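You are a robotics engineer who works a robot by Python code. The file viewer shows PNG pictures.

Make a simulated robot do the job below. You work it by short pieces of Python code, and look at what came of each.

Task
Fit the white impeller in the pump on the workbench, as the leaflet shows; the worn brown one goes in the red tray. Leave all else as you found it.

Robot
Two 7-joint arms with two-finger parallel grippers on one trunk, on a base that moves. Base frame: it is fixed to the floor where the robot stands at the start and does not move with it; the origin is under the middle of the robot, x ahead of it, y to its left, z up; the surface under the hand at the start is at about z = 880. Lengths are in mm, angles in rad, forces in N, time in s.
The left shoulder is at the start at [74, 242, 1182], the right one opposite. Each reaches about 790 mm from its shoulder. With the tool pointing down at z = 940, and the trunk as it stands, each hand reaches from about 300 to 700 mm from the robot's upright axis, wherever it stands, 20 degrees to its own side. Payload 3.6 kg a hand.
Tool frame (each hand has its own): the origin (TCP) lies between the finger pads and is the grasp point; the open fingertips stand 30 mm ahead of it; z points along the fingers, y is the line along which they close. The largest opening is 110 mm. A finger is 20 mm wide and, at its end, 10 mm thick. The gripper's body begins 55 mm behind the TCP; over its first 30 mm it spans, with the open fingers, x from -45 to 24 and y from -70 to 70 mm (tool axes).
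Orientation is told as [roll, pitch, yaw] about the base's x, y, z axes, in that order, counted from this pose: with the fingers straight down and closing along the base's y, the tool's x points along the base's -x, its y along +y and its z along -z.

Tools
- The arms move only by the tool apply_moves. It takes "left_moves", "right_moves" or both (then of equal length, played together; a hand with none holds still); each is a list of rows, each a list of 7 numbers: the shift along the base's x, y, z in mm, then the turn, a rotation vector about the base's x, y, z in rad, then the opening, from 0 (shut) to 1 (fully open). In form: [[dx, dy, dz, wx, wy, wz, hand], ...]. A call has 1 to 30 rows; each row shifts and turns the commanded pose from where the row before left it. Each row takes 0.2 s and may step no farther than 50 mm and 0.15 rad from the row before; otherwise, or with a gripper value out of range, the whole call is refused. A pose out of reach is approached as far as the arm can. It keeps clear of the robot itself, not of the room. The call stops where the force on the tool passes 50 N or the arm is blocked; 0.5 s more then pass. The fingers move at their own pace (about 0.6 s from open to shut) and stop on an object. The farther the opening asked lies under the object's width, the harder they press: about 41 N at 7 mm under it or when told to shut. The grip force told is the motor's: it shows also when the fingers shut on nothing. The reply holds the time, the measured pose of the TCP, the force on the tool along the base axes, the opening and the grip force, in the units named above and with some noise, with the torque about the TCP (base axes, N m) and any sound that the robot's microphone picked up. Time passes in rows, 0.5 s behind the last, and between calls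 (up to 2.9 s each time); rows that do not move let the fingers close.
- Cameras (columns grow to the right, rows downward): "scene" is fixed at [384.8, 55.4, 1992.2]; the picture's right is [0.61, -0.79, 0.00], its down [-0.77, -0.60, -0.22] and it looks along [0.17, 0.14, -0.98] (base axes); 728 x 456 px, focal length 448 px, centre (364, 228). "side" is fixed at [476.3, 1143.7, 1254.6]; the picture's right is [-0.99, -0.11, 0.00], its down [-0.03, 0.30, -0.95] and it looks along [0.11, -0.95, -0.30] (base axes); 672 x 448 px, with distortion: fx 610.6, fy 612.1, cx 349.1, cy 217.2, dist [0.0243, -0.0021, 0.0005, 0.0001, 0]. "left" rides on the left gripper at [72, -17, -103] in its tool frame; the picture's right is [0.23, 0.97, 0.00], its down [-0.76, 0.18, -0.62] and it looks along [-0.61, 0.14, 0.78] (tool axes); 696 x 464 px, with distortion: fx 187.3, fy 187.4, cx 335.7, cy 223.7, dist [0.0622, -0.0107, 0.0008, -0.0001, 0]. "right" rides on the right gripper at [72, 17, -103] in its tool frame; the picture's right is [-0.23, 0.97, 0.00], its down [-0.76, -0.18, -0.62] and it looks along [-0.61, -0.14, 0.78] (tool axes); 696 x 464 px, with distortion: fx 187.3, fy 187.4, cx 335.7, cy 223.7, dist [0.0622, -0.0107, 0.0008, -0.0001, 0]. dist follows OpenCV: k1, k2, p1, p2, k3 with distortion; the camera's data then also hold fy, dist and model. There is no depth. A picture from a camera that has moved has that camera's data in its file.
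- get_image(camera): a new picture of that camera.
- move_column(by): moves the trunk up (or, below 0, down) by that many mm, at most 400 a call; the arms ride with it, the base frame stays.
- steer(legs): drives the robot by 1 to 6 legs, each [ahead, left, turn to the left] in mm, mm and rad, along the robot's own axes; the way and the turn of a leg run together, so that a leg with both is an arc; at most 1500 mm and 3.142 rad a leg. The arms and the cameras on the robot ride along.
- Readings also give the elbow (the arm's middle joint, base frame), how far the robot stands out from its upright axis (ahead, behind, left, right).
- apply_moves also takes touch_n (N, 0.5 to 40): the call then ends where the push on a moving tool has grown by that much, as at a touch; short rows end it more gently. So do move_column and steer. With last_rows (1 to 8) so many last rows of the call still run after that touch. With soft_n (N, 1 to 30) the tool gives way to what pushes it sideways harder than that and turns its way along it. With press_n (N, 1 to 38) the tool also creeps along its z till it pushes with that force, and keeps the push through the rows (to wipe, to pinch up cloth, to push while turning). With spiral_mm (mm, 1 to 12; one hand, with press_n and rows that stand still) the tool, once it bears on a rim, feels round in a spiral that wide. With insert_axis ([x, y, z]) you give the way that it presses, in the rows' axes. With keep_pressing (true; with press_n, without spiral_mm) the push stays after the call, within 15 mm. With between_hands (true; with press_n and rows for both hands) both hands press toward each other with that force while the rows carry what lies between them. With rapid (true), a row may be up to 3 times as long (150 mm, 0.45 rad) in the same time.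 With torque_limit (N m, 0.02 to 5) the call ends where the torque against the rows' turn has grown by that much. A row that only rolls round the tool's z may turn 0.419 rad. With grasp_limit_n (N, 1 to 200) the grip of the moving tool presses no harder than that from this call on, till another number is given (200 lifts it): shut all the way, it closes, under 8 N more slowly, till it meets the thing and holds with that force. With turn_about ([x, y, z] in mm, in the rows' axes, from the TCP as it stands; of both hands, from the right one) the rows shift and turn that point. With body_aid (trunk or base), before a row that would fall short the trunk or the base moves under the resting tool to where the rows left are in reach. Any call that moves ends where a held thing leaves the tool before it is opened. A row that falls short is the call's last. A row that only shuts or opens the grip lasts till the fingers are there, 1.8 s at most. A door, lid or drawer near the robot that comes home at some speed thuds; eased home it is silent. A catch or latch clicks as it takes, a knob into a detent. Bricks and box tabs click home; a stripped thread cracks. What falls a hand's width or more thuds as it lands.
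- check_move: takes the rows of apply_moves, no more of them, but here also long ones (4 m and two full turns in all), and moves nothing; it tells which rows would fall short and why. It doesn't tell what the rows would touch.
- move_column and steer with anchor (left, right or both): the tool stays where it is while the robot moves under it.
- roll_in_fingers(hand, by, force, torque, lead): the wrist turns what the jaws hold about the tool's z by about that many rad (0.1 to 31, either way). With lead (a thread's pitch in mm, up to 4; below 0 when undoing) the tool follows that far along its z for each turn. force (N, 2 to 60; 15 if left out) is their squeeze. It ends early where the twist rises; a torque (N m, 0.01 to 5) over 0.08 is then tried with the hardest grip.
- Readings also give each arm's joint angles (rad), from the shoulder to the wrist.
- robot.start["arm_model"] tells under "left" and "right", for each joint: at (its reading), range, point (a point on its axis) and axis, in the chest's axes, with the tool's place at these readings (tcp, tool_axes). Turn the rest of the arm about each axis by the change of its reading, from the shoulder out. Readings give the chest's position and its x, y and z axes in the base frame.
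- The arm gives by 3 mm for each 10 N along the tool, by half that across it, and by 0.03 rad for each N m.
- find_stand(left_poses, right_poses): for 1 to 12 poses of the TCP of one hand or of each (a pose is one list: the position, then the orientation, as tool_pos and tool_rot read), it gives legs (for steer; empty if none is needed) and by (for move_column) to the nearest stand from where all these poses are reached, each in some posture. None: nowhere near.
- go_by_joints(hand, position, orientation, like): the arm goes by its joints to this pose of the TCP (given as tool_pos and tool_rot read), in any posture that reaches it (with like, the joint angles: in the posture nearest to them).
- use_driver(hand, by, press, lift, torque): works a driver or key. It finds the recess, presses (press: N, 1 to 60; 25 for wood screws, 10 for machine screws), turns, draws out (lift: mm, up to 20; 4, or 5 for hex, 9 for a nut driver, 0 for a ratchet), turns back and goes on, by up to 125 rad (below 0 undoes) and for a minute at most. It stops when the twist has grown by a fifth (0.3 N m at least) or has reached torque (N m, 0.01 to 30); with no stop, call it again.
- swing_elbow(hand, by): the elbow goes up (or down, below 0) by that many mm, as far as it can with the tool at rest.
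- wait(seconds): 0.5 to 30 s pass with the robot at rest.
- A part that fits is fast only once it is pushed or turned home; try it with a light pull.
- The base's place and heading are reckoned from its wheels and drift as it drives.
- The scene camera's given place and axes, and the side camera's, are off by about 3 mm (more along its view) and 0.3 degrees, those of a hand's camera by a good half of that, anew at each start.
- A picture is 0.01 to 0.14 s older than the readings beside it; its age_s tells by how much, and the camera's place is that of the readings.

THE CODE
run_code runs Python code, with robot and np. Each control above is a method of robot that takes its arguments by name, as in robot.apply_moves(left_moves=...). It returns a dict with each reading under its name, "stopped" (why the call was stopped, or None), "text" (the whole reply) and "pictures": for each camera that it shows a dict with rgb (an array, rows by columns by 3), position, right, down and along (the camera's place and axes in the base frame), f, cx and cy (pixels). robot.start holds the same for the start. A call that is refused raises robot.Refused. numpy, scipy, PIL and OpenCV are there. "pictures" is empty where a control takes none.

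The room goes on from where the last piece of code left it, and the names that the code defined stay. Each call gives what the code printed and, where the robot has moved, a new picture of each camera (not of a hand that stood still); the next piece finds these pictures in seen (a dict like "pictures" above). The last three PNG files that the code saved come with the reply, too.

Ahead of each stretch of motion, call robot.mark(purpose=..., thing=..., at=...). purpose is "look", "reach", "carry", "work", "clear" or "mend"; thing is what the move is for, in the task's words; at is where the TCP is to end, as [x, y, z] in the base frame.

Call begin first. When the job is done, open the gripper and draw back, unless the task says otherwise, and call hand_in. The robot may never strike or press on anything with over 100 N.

Request:
begin()

```text
The code runs in /workdir/runs/start0.
time: 0.0
left_tool_pos: [453.6, 77.8, 1131.4]
left_tool_rot: [0.002, 0.0, 0.001]
left_ft_force: [0.0, 0.0, 0.0]
left_torque: [0.02, 0.01, 0.01]
left_opening: 109.8
left_grip_force: 0.0
left_joint angles: [2.154, 0.429, -1.674, 1.723, 2.602, -1.943, 1.909]
left_elbow: [344.2, 346.3, 1301.8]
right_tool_pos: [410.6, -240.5, 1192.3]
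right_tool_rot: [0.0, 0.0, 0.001]
right_ft_force: [-0.5, -0.2, -0.2]
right_torque: [0.03, 0.02, 0.01]
right_opening: 109.9
right_grip_force: 0.1
right_joint angles: [2.307, 0.908, -1.628, 1.925, -1.92, 2.292, -2.909]
right_elbow: [253.1, -469.3, 1298.7]
trunk travel left (down, up): [-298.0, 465.0]
robot x, y, heading: [-0.1, 0.2, 0.001]
stands out: [508.0, 270.0, 406.0, 536.0]
chest position: [54.0, 0.2, 1184.9]
chest axes: [[0.9887, 0.0, -0.1498], [0.0, 1.0, 0.0001], [0.1498, -0.0001, 0.9887]]
at 0 s; pictures: scene, right, left, side
```

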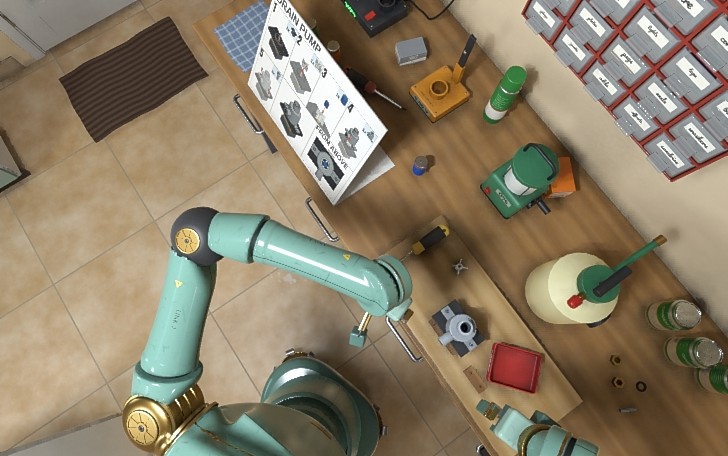

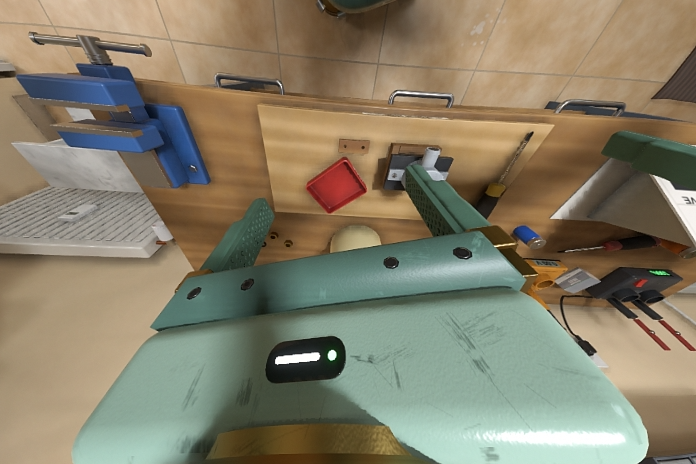

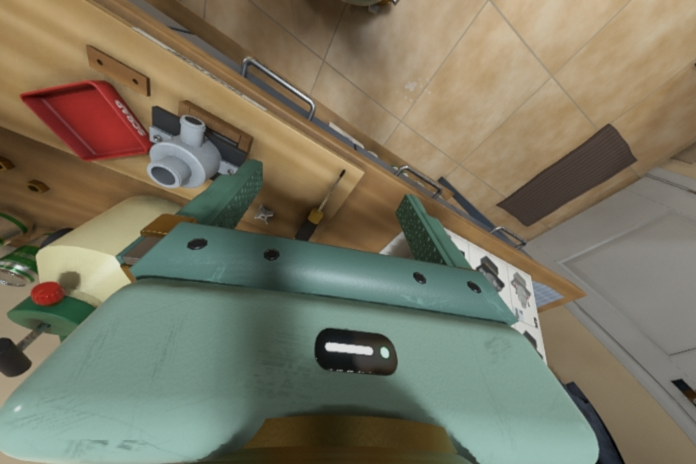

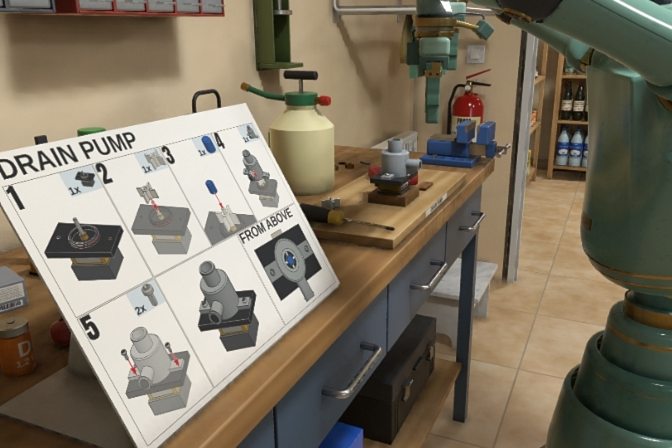

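```python
import cv2, os
from PIL import Image
print(robot.start.keys())
P=robot.start['pictures']
for k,v in P.items():
    print(k,{a:(b if a!='rgb' else b.shape) for a,b in v.items()})
def crop(p,box,s,name):
    im=Image.fromarray(p['rgb'] if isinstance(p,dict) else p).crop(box)
    im=im.resize((int(im.width*s),int(im.height*s)),Image.LANCZOS); im.save(name)
crop(P['side'],(0,100,350,448),3.5,'a.png')
crop(P['scene'],(390,200,590,420),5,'b.png')
crop(P['side'],(290,110,490,260),6,'c.png')
print(robot.start['arm_model'])
```

```text
dict_keys(['stopped', 'text', 'time', 'left_tool_pos', 'left_tool_rot', 'left_ft_force', 'left_torque', 'left_opening', 'left_grip_force', 'left_joint angles', 'left_elbow', 'right_tool_pos', 'right_tool_rot', 'right_ft_force', 'right_torque', 'right_opening', 'right_grip_force', 'right_joint angles', 'right_elbow', 'trunk travel left (down, up)', 'robot x, y, heading', 'stands out', 'chest position', 'chest axes', 'pictures', 'arm_model'])
scene {'position': array([ 384.8,   55.4, 1992.2]), 'right': array([ 0.6148, -0.7887,  0.    ]), 'down': array([-0.7692, -0.5996, -0.221 ]), 'along': array([ 0.1743,  0.1359, -0.9753]), 'f': 448.3, 'cx': 364.0, 'cy': 228.0, 'age_s': 0.082, 'rgb': (456, 728, 3)}
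right {'position': array([ 337.2, -224.3, 1297.4]), 'right': array([2.255e-01, 9.742e-01, 3.000e-04]), 'down': array([ 0.7636, -0.177 ,  0.621 ]), 'along': array([ 0.6051, -0.1397, -0.7838]), 'f': 187.3, 'cx': 335.7, 'cy': 223.7, 'fy': 187.4, 'dist': array([ 0.0622, -0.0107,  0.0008, -0.0001,  0.    ]), 'model': 'radial', 'age_s': 0.091, 'rgb': (464, 696, 3)}
left {'position': array([ 382.2,   61.2, 1232.8]), 'right': array([-2.273e-01,  9.738e-01, -2.000e-04]), 'down': array([0.7615, 0.1779, 0.6233]), 'along': array([ 0.607 ,  0.1416, -0.782 ]), 'f': 187.3, 'cx': 335.7, 'cy': 223.7, 'fy': 187.4, 'dist': array([ 0.0622, -0.0107,  0.0008, -0.0001,  0.    ]), 'model': 'radial', 'age_s': 0.096, 'rgb': (464, 696, 3)}
side {'position': array([ 476.3, 1143.7, 1254.6]), 'right': array([-0.9938, -0.1108,  0.    ]), 'down': array([-0.033 ,  0.2955, -0.9548]), 'along': array([ 0.1058, -0.9489, -0.2973]), 'f': 610.6, 'cx': 349.1, 'cy': 217.2, 'fy': 612.1, 'dist': array([ 0.0243, -0.0021,  0.0005,  0.0001,  0.    ]), 'model': 'radial', 'age_s': 0.086, 'rgb': (448, 672, 3)}
{'left': {'at': [2.15321, 0.42865, -1.67395, 1.72194, 2.60211, -1.94203, 1.90939], 'range': [[-1.15192, 2.96706], [-0.40143, 2.56563], [-2.56563, 2.56563], [0.03491, 2.51327], [-2.86234, 2.86234], [-2.86234, 2.86234], [-3.00197, 3.00197]], 'point': [[19.3, 173.8, 0.2], [19.3, 241.8, 0.2], [90.4, 280.7, 47.0], [267.9, 345.1, 160.5], [317.7, 264.9, 181.6], [373.1, 77.5, 194.2], [381.3, 77.5, 139.8]], 'axis': [[0.0, -1.0, 0.0001], [-0.5506, 0.0001, 0.8348], [-0.7593, -0.4156, -0.5007], [0.5119, 0.0936, -0.8539], [-0.2829, 0.957, -0.0647], [-0.8826, 0.2869, 0.3724], [-0.1496, -0.0002, 0.9888]], 'slides': [False, False, False, False, False, False, False], 'tcp': [401.5, 77.5, 6.4], 'tool_axes': [[-0.9888, -0.0007, -0.1496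], [-0.0007, 1.0, 0.0001], [0.1496, 0.0002, -0.9888]]}, 'right': {'at': [2.3068, 0.90757, -1.62909, 1.92423, -1.91969, 2.29162, -2.90929], 'range': [[-1.15192, 2.96706], [-0.40143, 2.56563], [-2.56563, 2.56563], [0.03491, 2.51327], [-2.86234, 2.86234], [-2.86234, 2.86234], [-3.00197, 3.00197]], 'point': [[19.3, -173.6, 0.2], [19.3, -241.6, 0.2], [62.0, -315.4, 38.9], [179.8, -469.5, 143.4], [237.7, -406.6, 188.4], [321.1, -240.3, 249.5], [329.3, -240.3, 195.1]], 'axis': [[0.0, -1.0, 0.0001], [0.6717, -0.0001, -0.7408], [0.4561, -0.788, 0.4136], [-0.6365, 0.0359, 0.7704], [0.4256, 0.8494, 0.312], [-0.122, 0.8427, -0.5244], [0.1499, 0.0, -0.9887]], 'slides': [False, False, False, False, False, False, False], 'tcp': [349.6, -240.3, 61.6], 'tool_axes': [[-0.9887, 0.0001, -0.1499], [0.0001, 1.0, 0.0], [0.1499, 0.0, -0.9887]]}}
at 0 s; pictures: a.png, b.png, c.png
```

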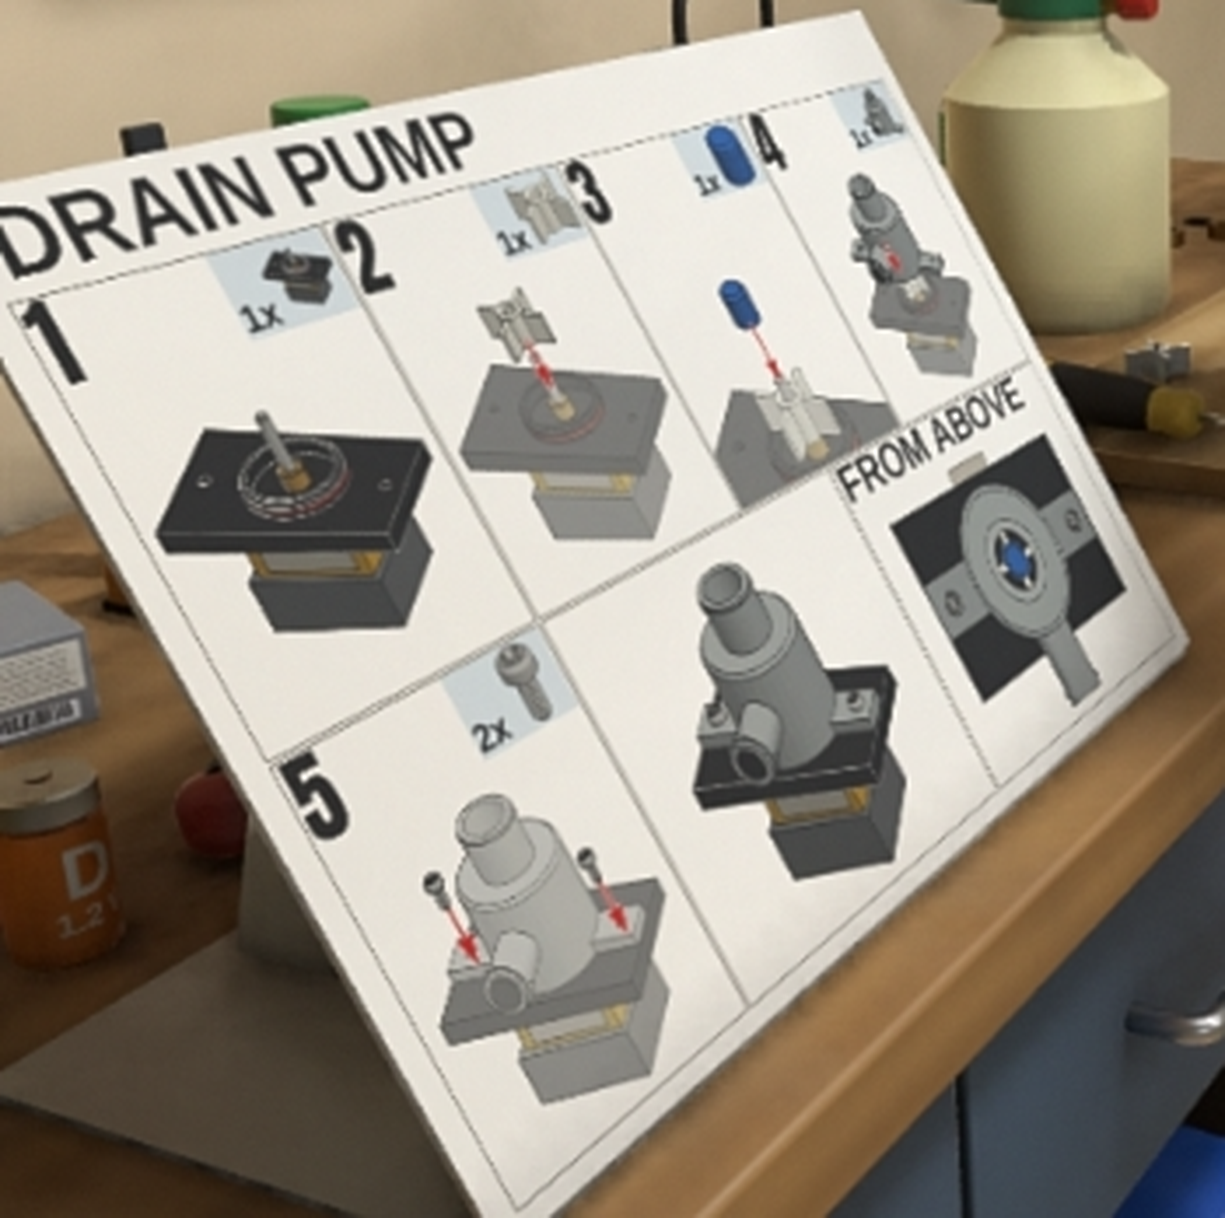

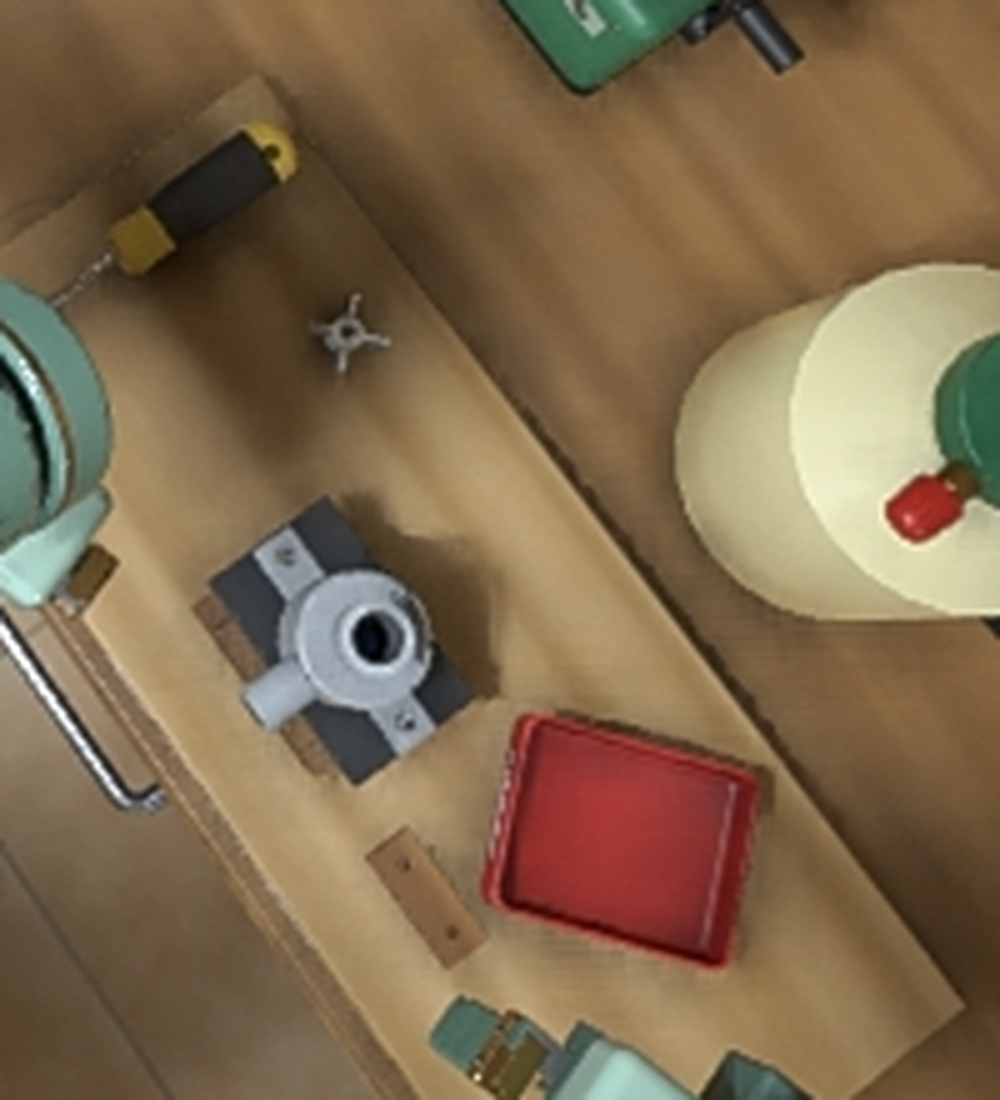

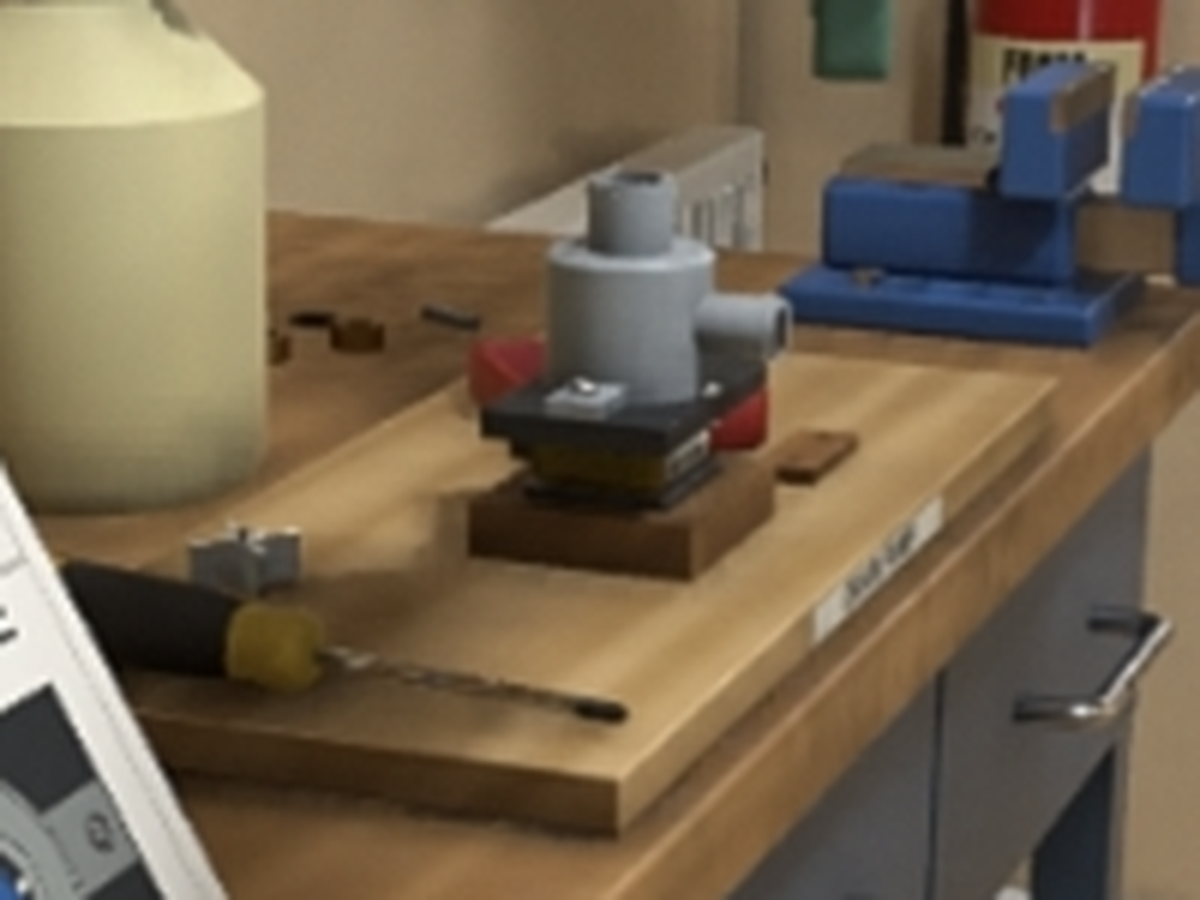

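```python
def avg(cam,n=8):
    acc=[];p=None
    for i in range(n):
        r=robot.get_image(camera=cam); p=r['pictures'][cam]; acc.append(p['rgb'].astype(np.float32))
    q=dict(p); q['rgb']=np.clip(np.mean(acc,0)+.5,0,255).astype(np.uint8); q['fl']=np.mean(acc,0); return q
A={c:avg(c) for c in ['scene','side','left','right']}
r=robot.get_image(camera='side'); print(r['text'])
src=np.float32([[8/3.5,100+302/3.5],[882/3.5,100+80/3.5],[1177/3.5,100+641/3.5],[520/3.5,100+1210/3.5]])
dst=np.float32([[20,20],[1580,20],[1580,1000],[20,1000]])
H=cv2.getPerspectiveTransform(src,dst)
Image.fromarray(cv2.warpPerspective(A['side']['rgb'],H,(1600,1020),flags=cv2.INTER_CUBIC)).save('a.png')
crop(A['scene'],(230,0,410,220),5,'b.png')
crop(A['left'],(60,30,380,250),4,'c.png')
```

```text
taken
at 0 s; pictures: a.png, b.png, c.png
```

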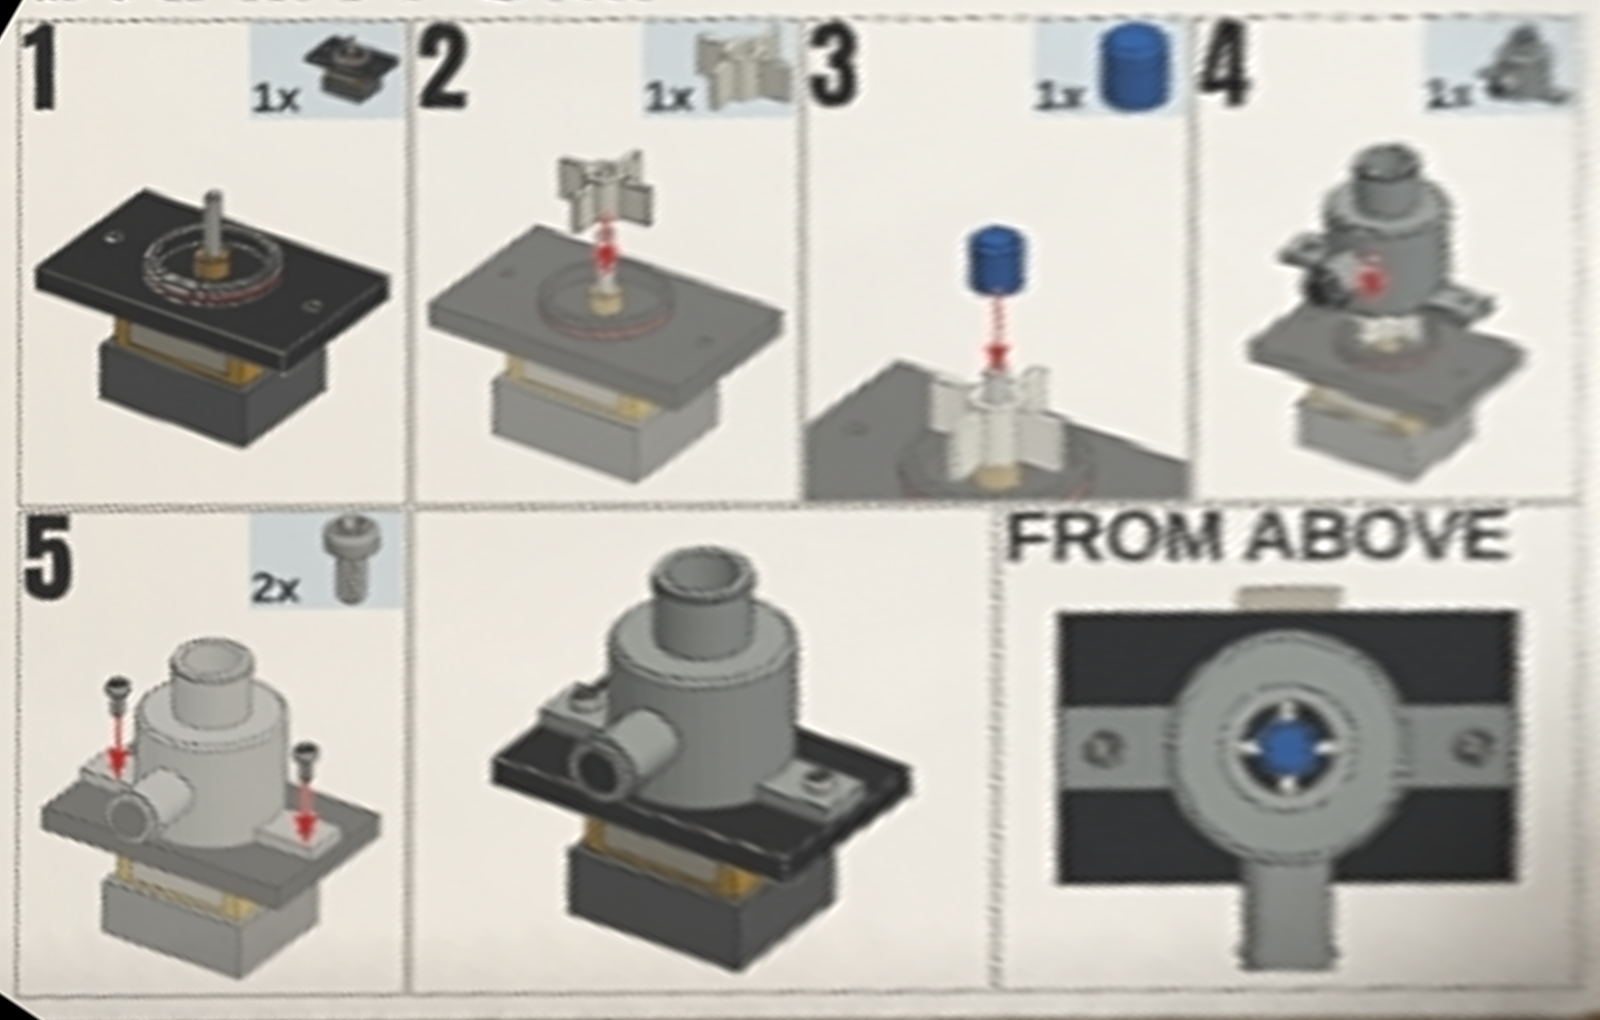

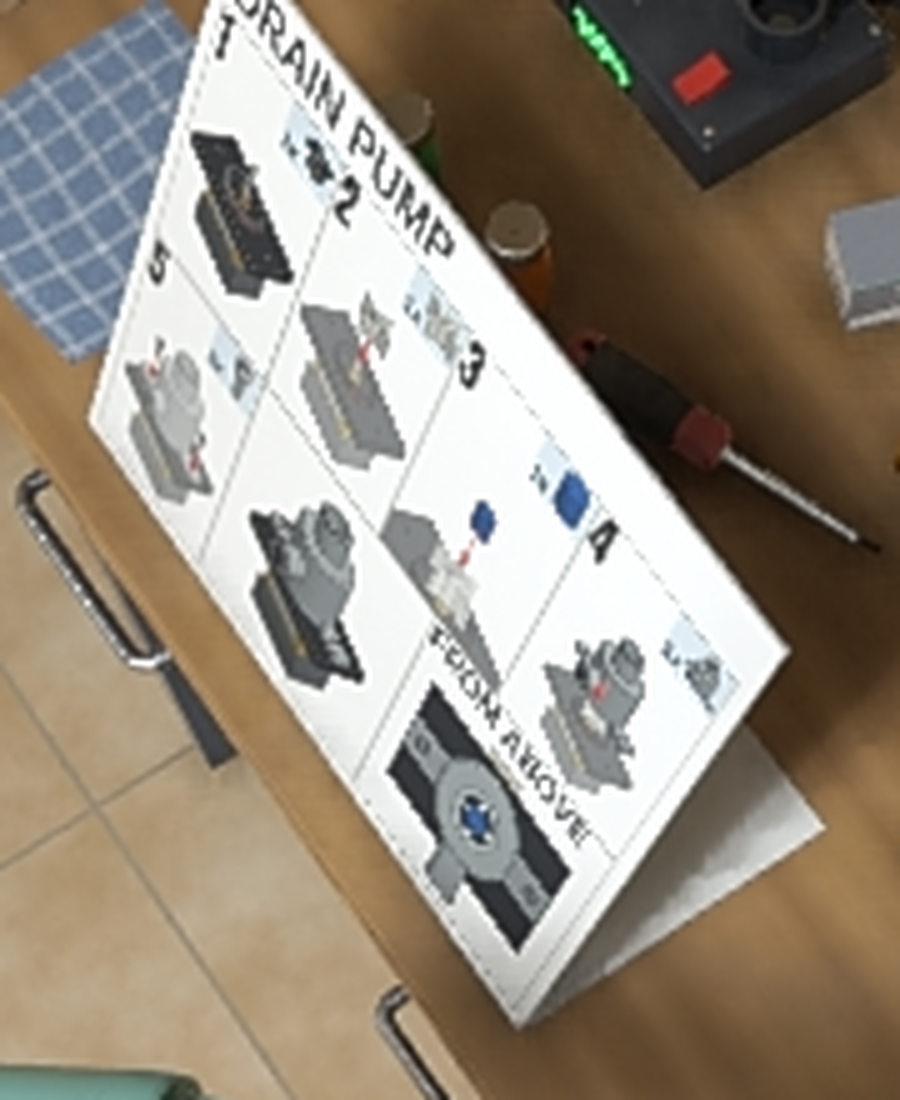

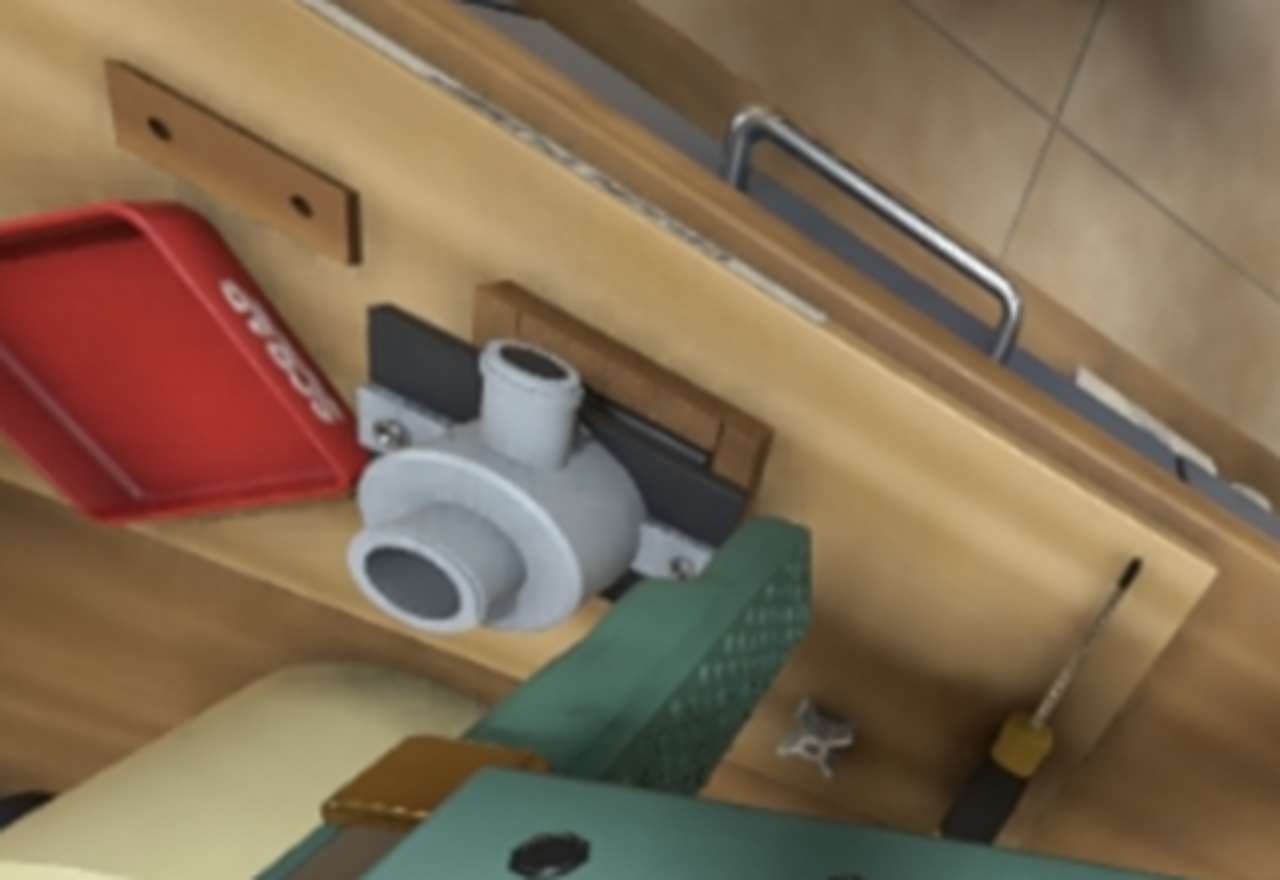

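```python
from scipy.spatial.transform import Rotation as Rot
from PIL import ImageDraw
def KD(p):
    K=np.array([[p['f'],0,p['cx']],[0,p.get('fy',p['f']),p['cy']],[0,0,1.]]); D=np.array(p.get('dist',np.zeros(5)),float); return K,D
def CR(p):
    M=np.array([p['right'],p['down'],p['along']],float); u,s,vt=np.linalg.svd(M); return u@vt
def ray(p,uv):
    K,D=KD(p)
    n=cv2.undistortPointsIter(np.array([[uv]],float),K,D,None,None,(3,100,1e-10))[0,0]
    d=CR(p).T@np.array([n[0],n[1],1.]); return np.array(p['position'],float),d/np.linalg.norm(d)
def proj(p,X):
    K,D=KD(p); X=np.atleast_2d(np.array(X,float)); c=(X-p['position'])@CR(p).T
    return cv2.projectPoints(c,np.zeros(3),np.zeros(3),K,D)[0][:,0]
def onz(p,uv,z):
    o,d=ray(p,uv); return o+d*(z-o[2])/d[2]
def tri(obs):
    M=np.zeros((3,3));b=np.zeros(3);rs=[ray(p,uv) for p,uv in obs]
    for o,d in rs:
        Q=np.eye(3)-np.outer(d,d);M+=Q;b+=Q@o
    X=np.linalg.solve(M,b); return X.round(1),[round(float(np.linalg.norm(np.cross(X-o,d))),1) for o,d in rs]
def gcrop(p,box,s,name,pts=None,step=10,gain=1.0):
    a=p.get('fl',p['rgb']).astype(np.float32)[box[1]:box[3],box[0]:box[2]]
    a=cv2.resize(a,None,fx=s,fy=s,interpolation=cv2.INTER_CUBIC)
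    im=Image.fromarray(np.clip(a*gain,0,255).astype(np.uint8)); d=ImageDraw.Draw(im)
    for u in range((box[0]//step+1)*step,box[2],step):
        x=(u-box[0]+.5)*s; d.line([(x,0),(x,8)],fill='yellow'); d.text((x-8,9),str(u),fill='yellow')
        for v in range((box[1]//step+1)*step,box[3],step):
            y=(v-box[1]+.5)*s; d.point([(x,y),(x+1,y),(x,y+1),(x+1,y+1)],fill='cyan')
    for v in range((box[1]//step+1)*step,box[3],step):
        y=(v-box[1]+.5)*s; d.line([(0,y),(8,y)],fill='yellow'); d.text((10,y-5),str(v),fill='yellow')
    if pts is not None:
        for u,v in proj(p,pts):
            x=(u-box[0]+.5)*s;y=(v-box[1]+.5)*s; d.ellipse([x-1.5,y-1.5,x+1.5,y+1.5],fill='red')
    if name: im.save(name)
    return im
gcrop(A['scene'],(400,210,520,400),7,'a.png')
gcrop(A['side'],(295,130,445,250),8,'b.png')
gcrop(A['right'],(320,115,560,235),6,'c.png')
```

```text
at 0 s; pictures: a.png, b.png, c.png
```

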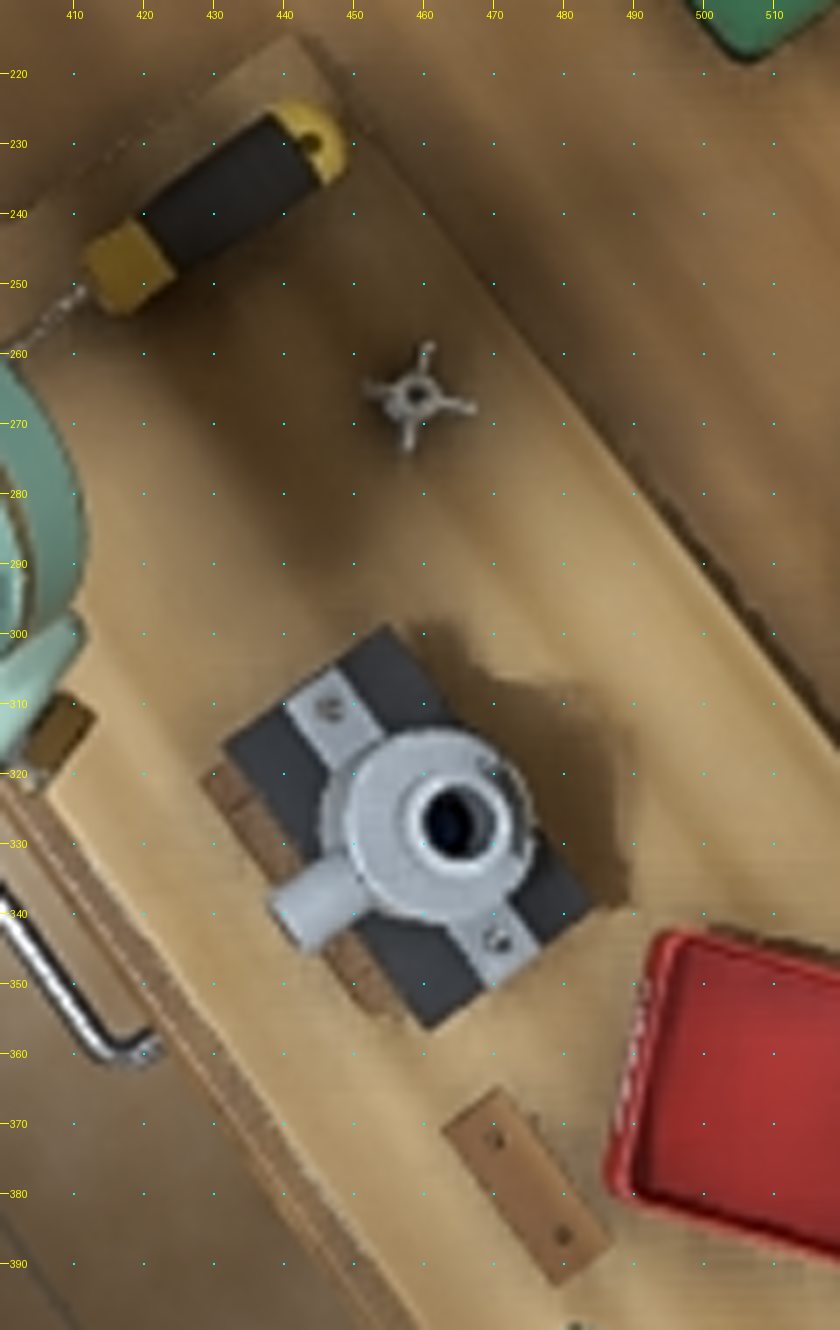

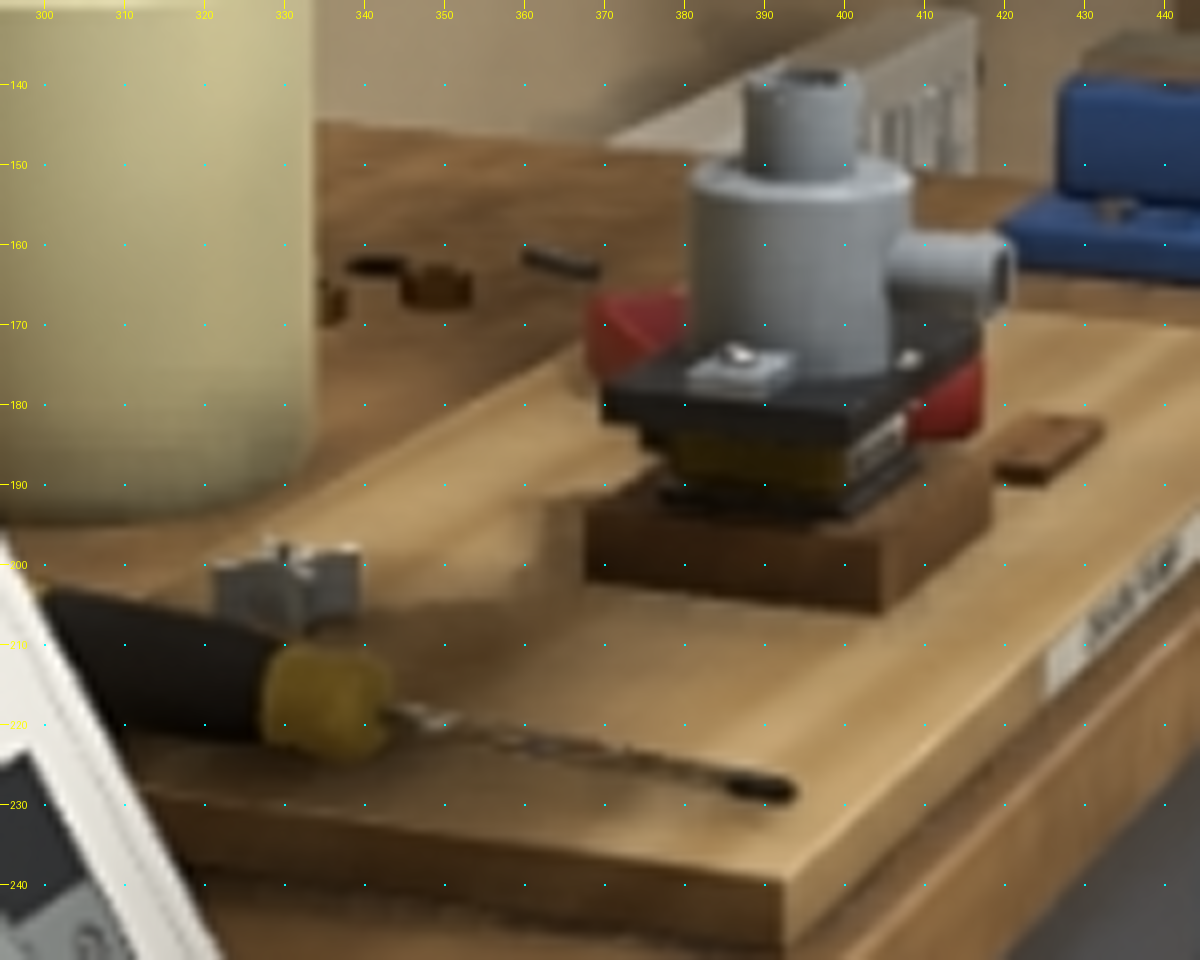

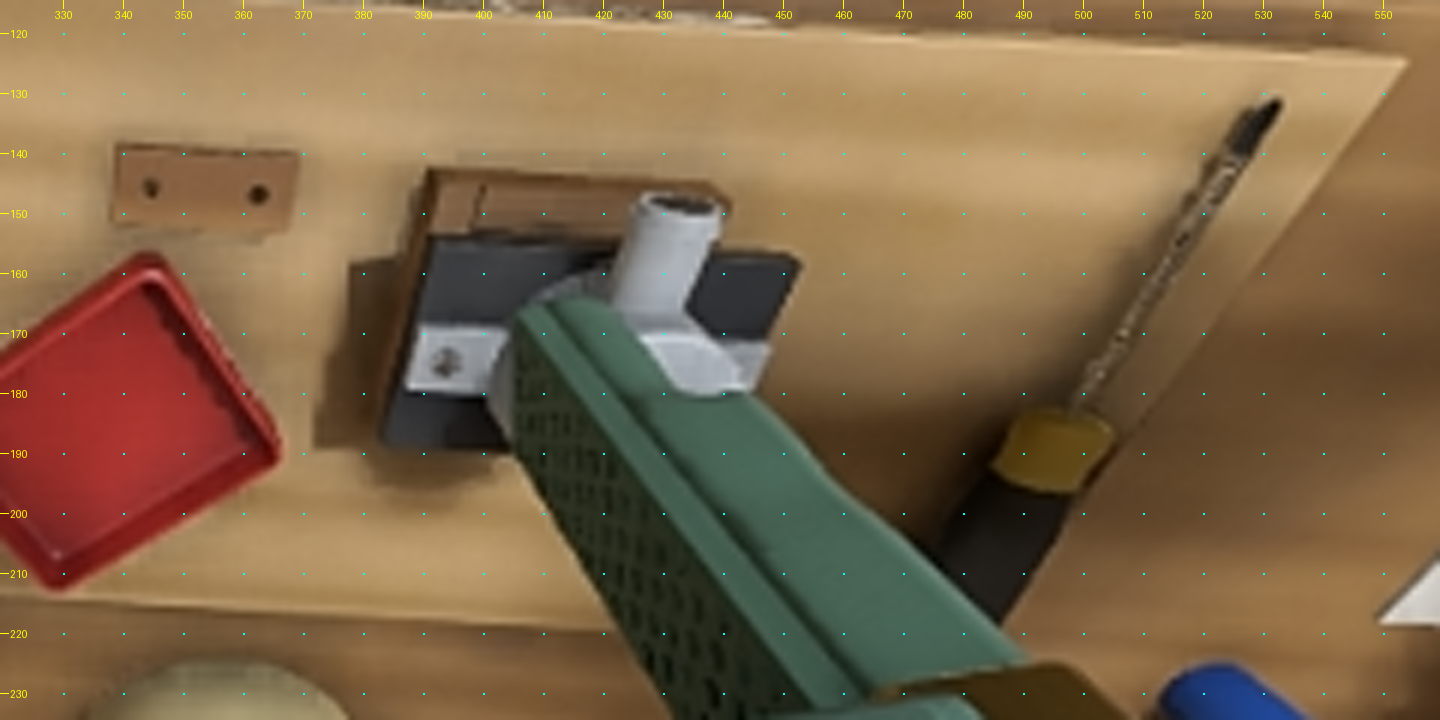

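```python
gcrop(A['left'],(80,40,260,200),7,'a.png')
gcrop(A['left'],(245,160,375,250),10,'b.png',gain=1.3)
S,D_,L,R_=A['scene'],A['side'],A['left'],A['right']
def lc(x,y): return (60+x/4-.5,30+y/4-.5)
pts={
'scrR':[(S,(470.6,344)),(R_,(393.8,174.8)),(L,lc(389,433))],
'scrL':[(S,(446.6,310.8)),(D_,(387,173.8)),(L,lc(683,567))],
'holeL':[(S,(470.6,372.3)),(R_,(362.5,146.8)),(L,lc(301,206))],
'holeR':[(S,(480,386)),(R_,(344.6,145.8)),(L,lc(160,128))],
'top':[(S,(464.8,327)),(D_,(394.8,139)),(L,lc(412,582))],
'imp':[(S,(459,266)),(D_,(330,198.5)),(L,lc(815,745))],
'tip':[(D_,(394,228.5)),(R_,(532.5,131)),(L,lc(1137,558))],
'collar':[(S,(412.5,250.5)),(D_,(342,218.3)),(R_,(498.5,183.5)),(L,lc(1036,725))],
'corner':[(D_,(392.5,239.5)),(R_,(554,124.3)),(L,lc(1217,571))],
'plateFL':[(S,(431,316)),(D_,(400.5,180.3)),(R_,(453,158.3))],
'plateFR':[(S,(460.7,356.7)),(R_,(391.3,155)),(L,lc(370,312))],
}
for k,o in pts.items(): print(k,*tri(o))
print(onz(S,(447.5,227),912),onz(S,(412.5,250.5),912),onz(S,(421.3,244.6),912),onz(S,(442.5,230.6),912))
for uv in [(441,214),(582,401)]: print(onz(S,uv,898))
for uv in [(494,342),(542,354),(535,393),(486,379)]: print(onz(S,uv,918))
```

```text
scrR [ 506.5 -151.   960.8] [0.4, 0.6, 0.4]
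scrL [531.3 -64.5 968.5] [1.2, 3.3, 3.8]
holeL [ 460.9 -198.2  903.3] [1.0, 0.8, 0.7]
holeR [ 450.1 -232.7  902.8] [1.3, 1.5, 1.0]
top [ 518.8 -106.5 1031.7] [1.2, 3.4, 3.7]
imp [642.9 -32.6 921.2] [0.5, 4.4, 4.3]
tip [509.1 105.  909.8] [2.5, 1.7, 0.9]
collar [605.9  76.4 914.9] [1.4, 3.7, 2.2, 1.7]
corner [509.7 143.3 902.2] [2.8, 2.1, 0.9]
plateFL [503.  -47.6 960.1] [2.4, 3.3, 2.5]
plateFR [ 472.4 -151.7  950.7] [1.3, 0.6, 1.0]
[706.74180762  44.67160412 912.        ] [606.23927683  77.80959492 912.        ] [631.26846138  69.53857045 912.        ] [691.73969652  49.09518302 912.        ]
[728.20386796  77.02825414 898.        ]
[ 566.82347922 -438.81791432  898.        ]
[ 548.27925261 -200.05794792  918.        ]
[ 594.18908004 -302.66182191  918.        ]
[ 512.59054825 -336.65604599  918.        ]
[ 469.2467734  -231.85726424  918.        ]
at 0 s; pictures: a.png, b.png
```

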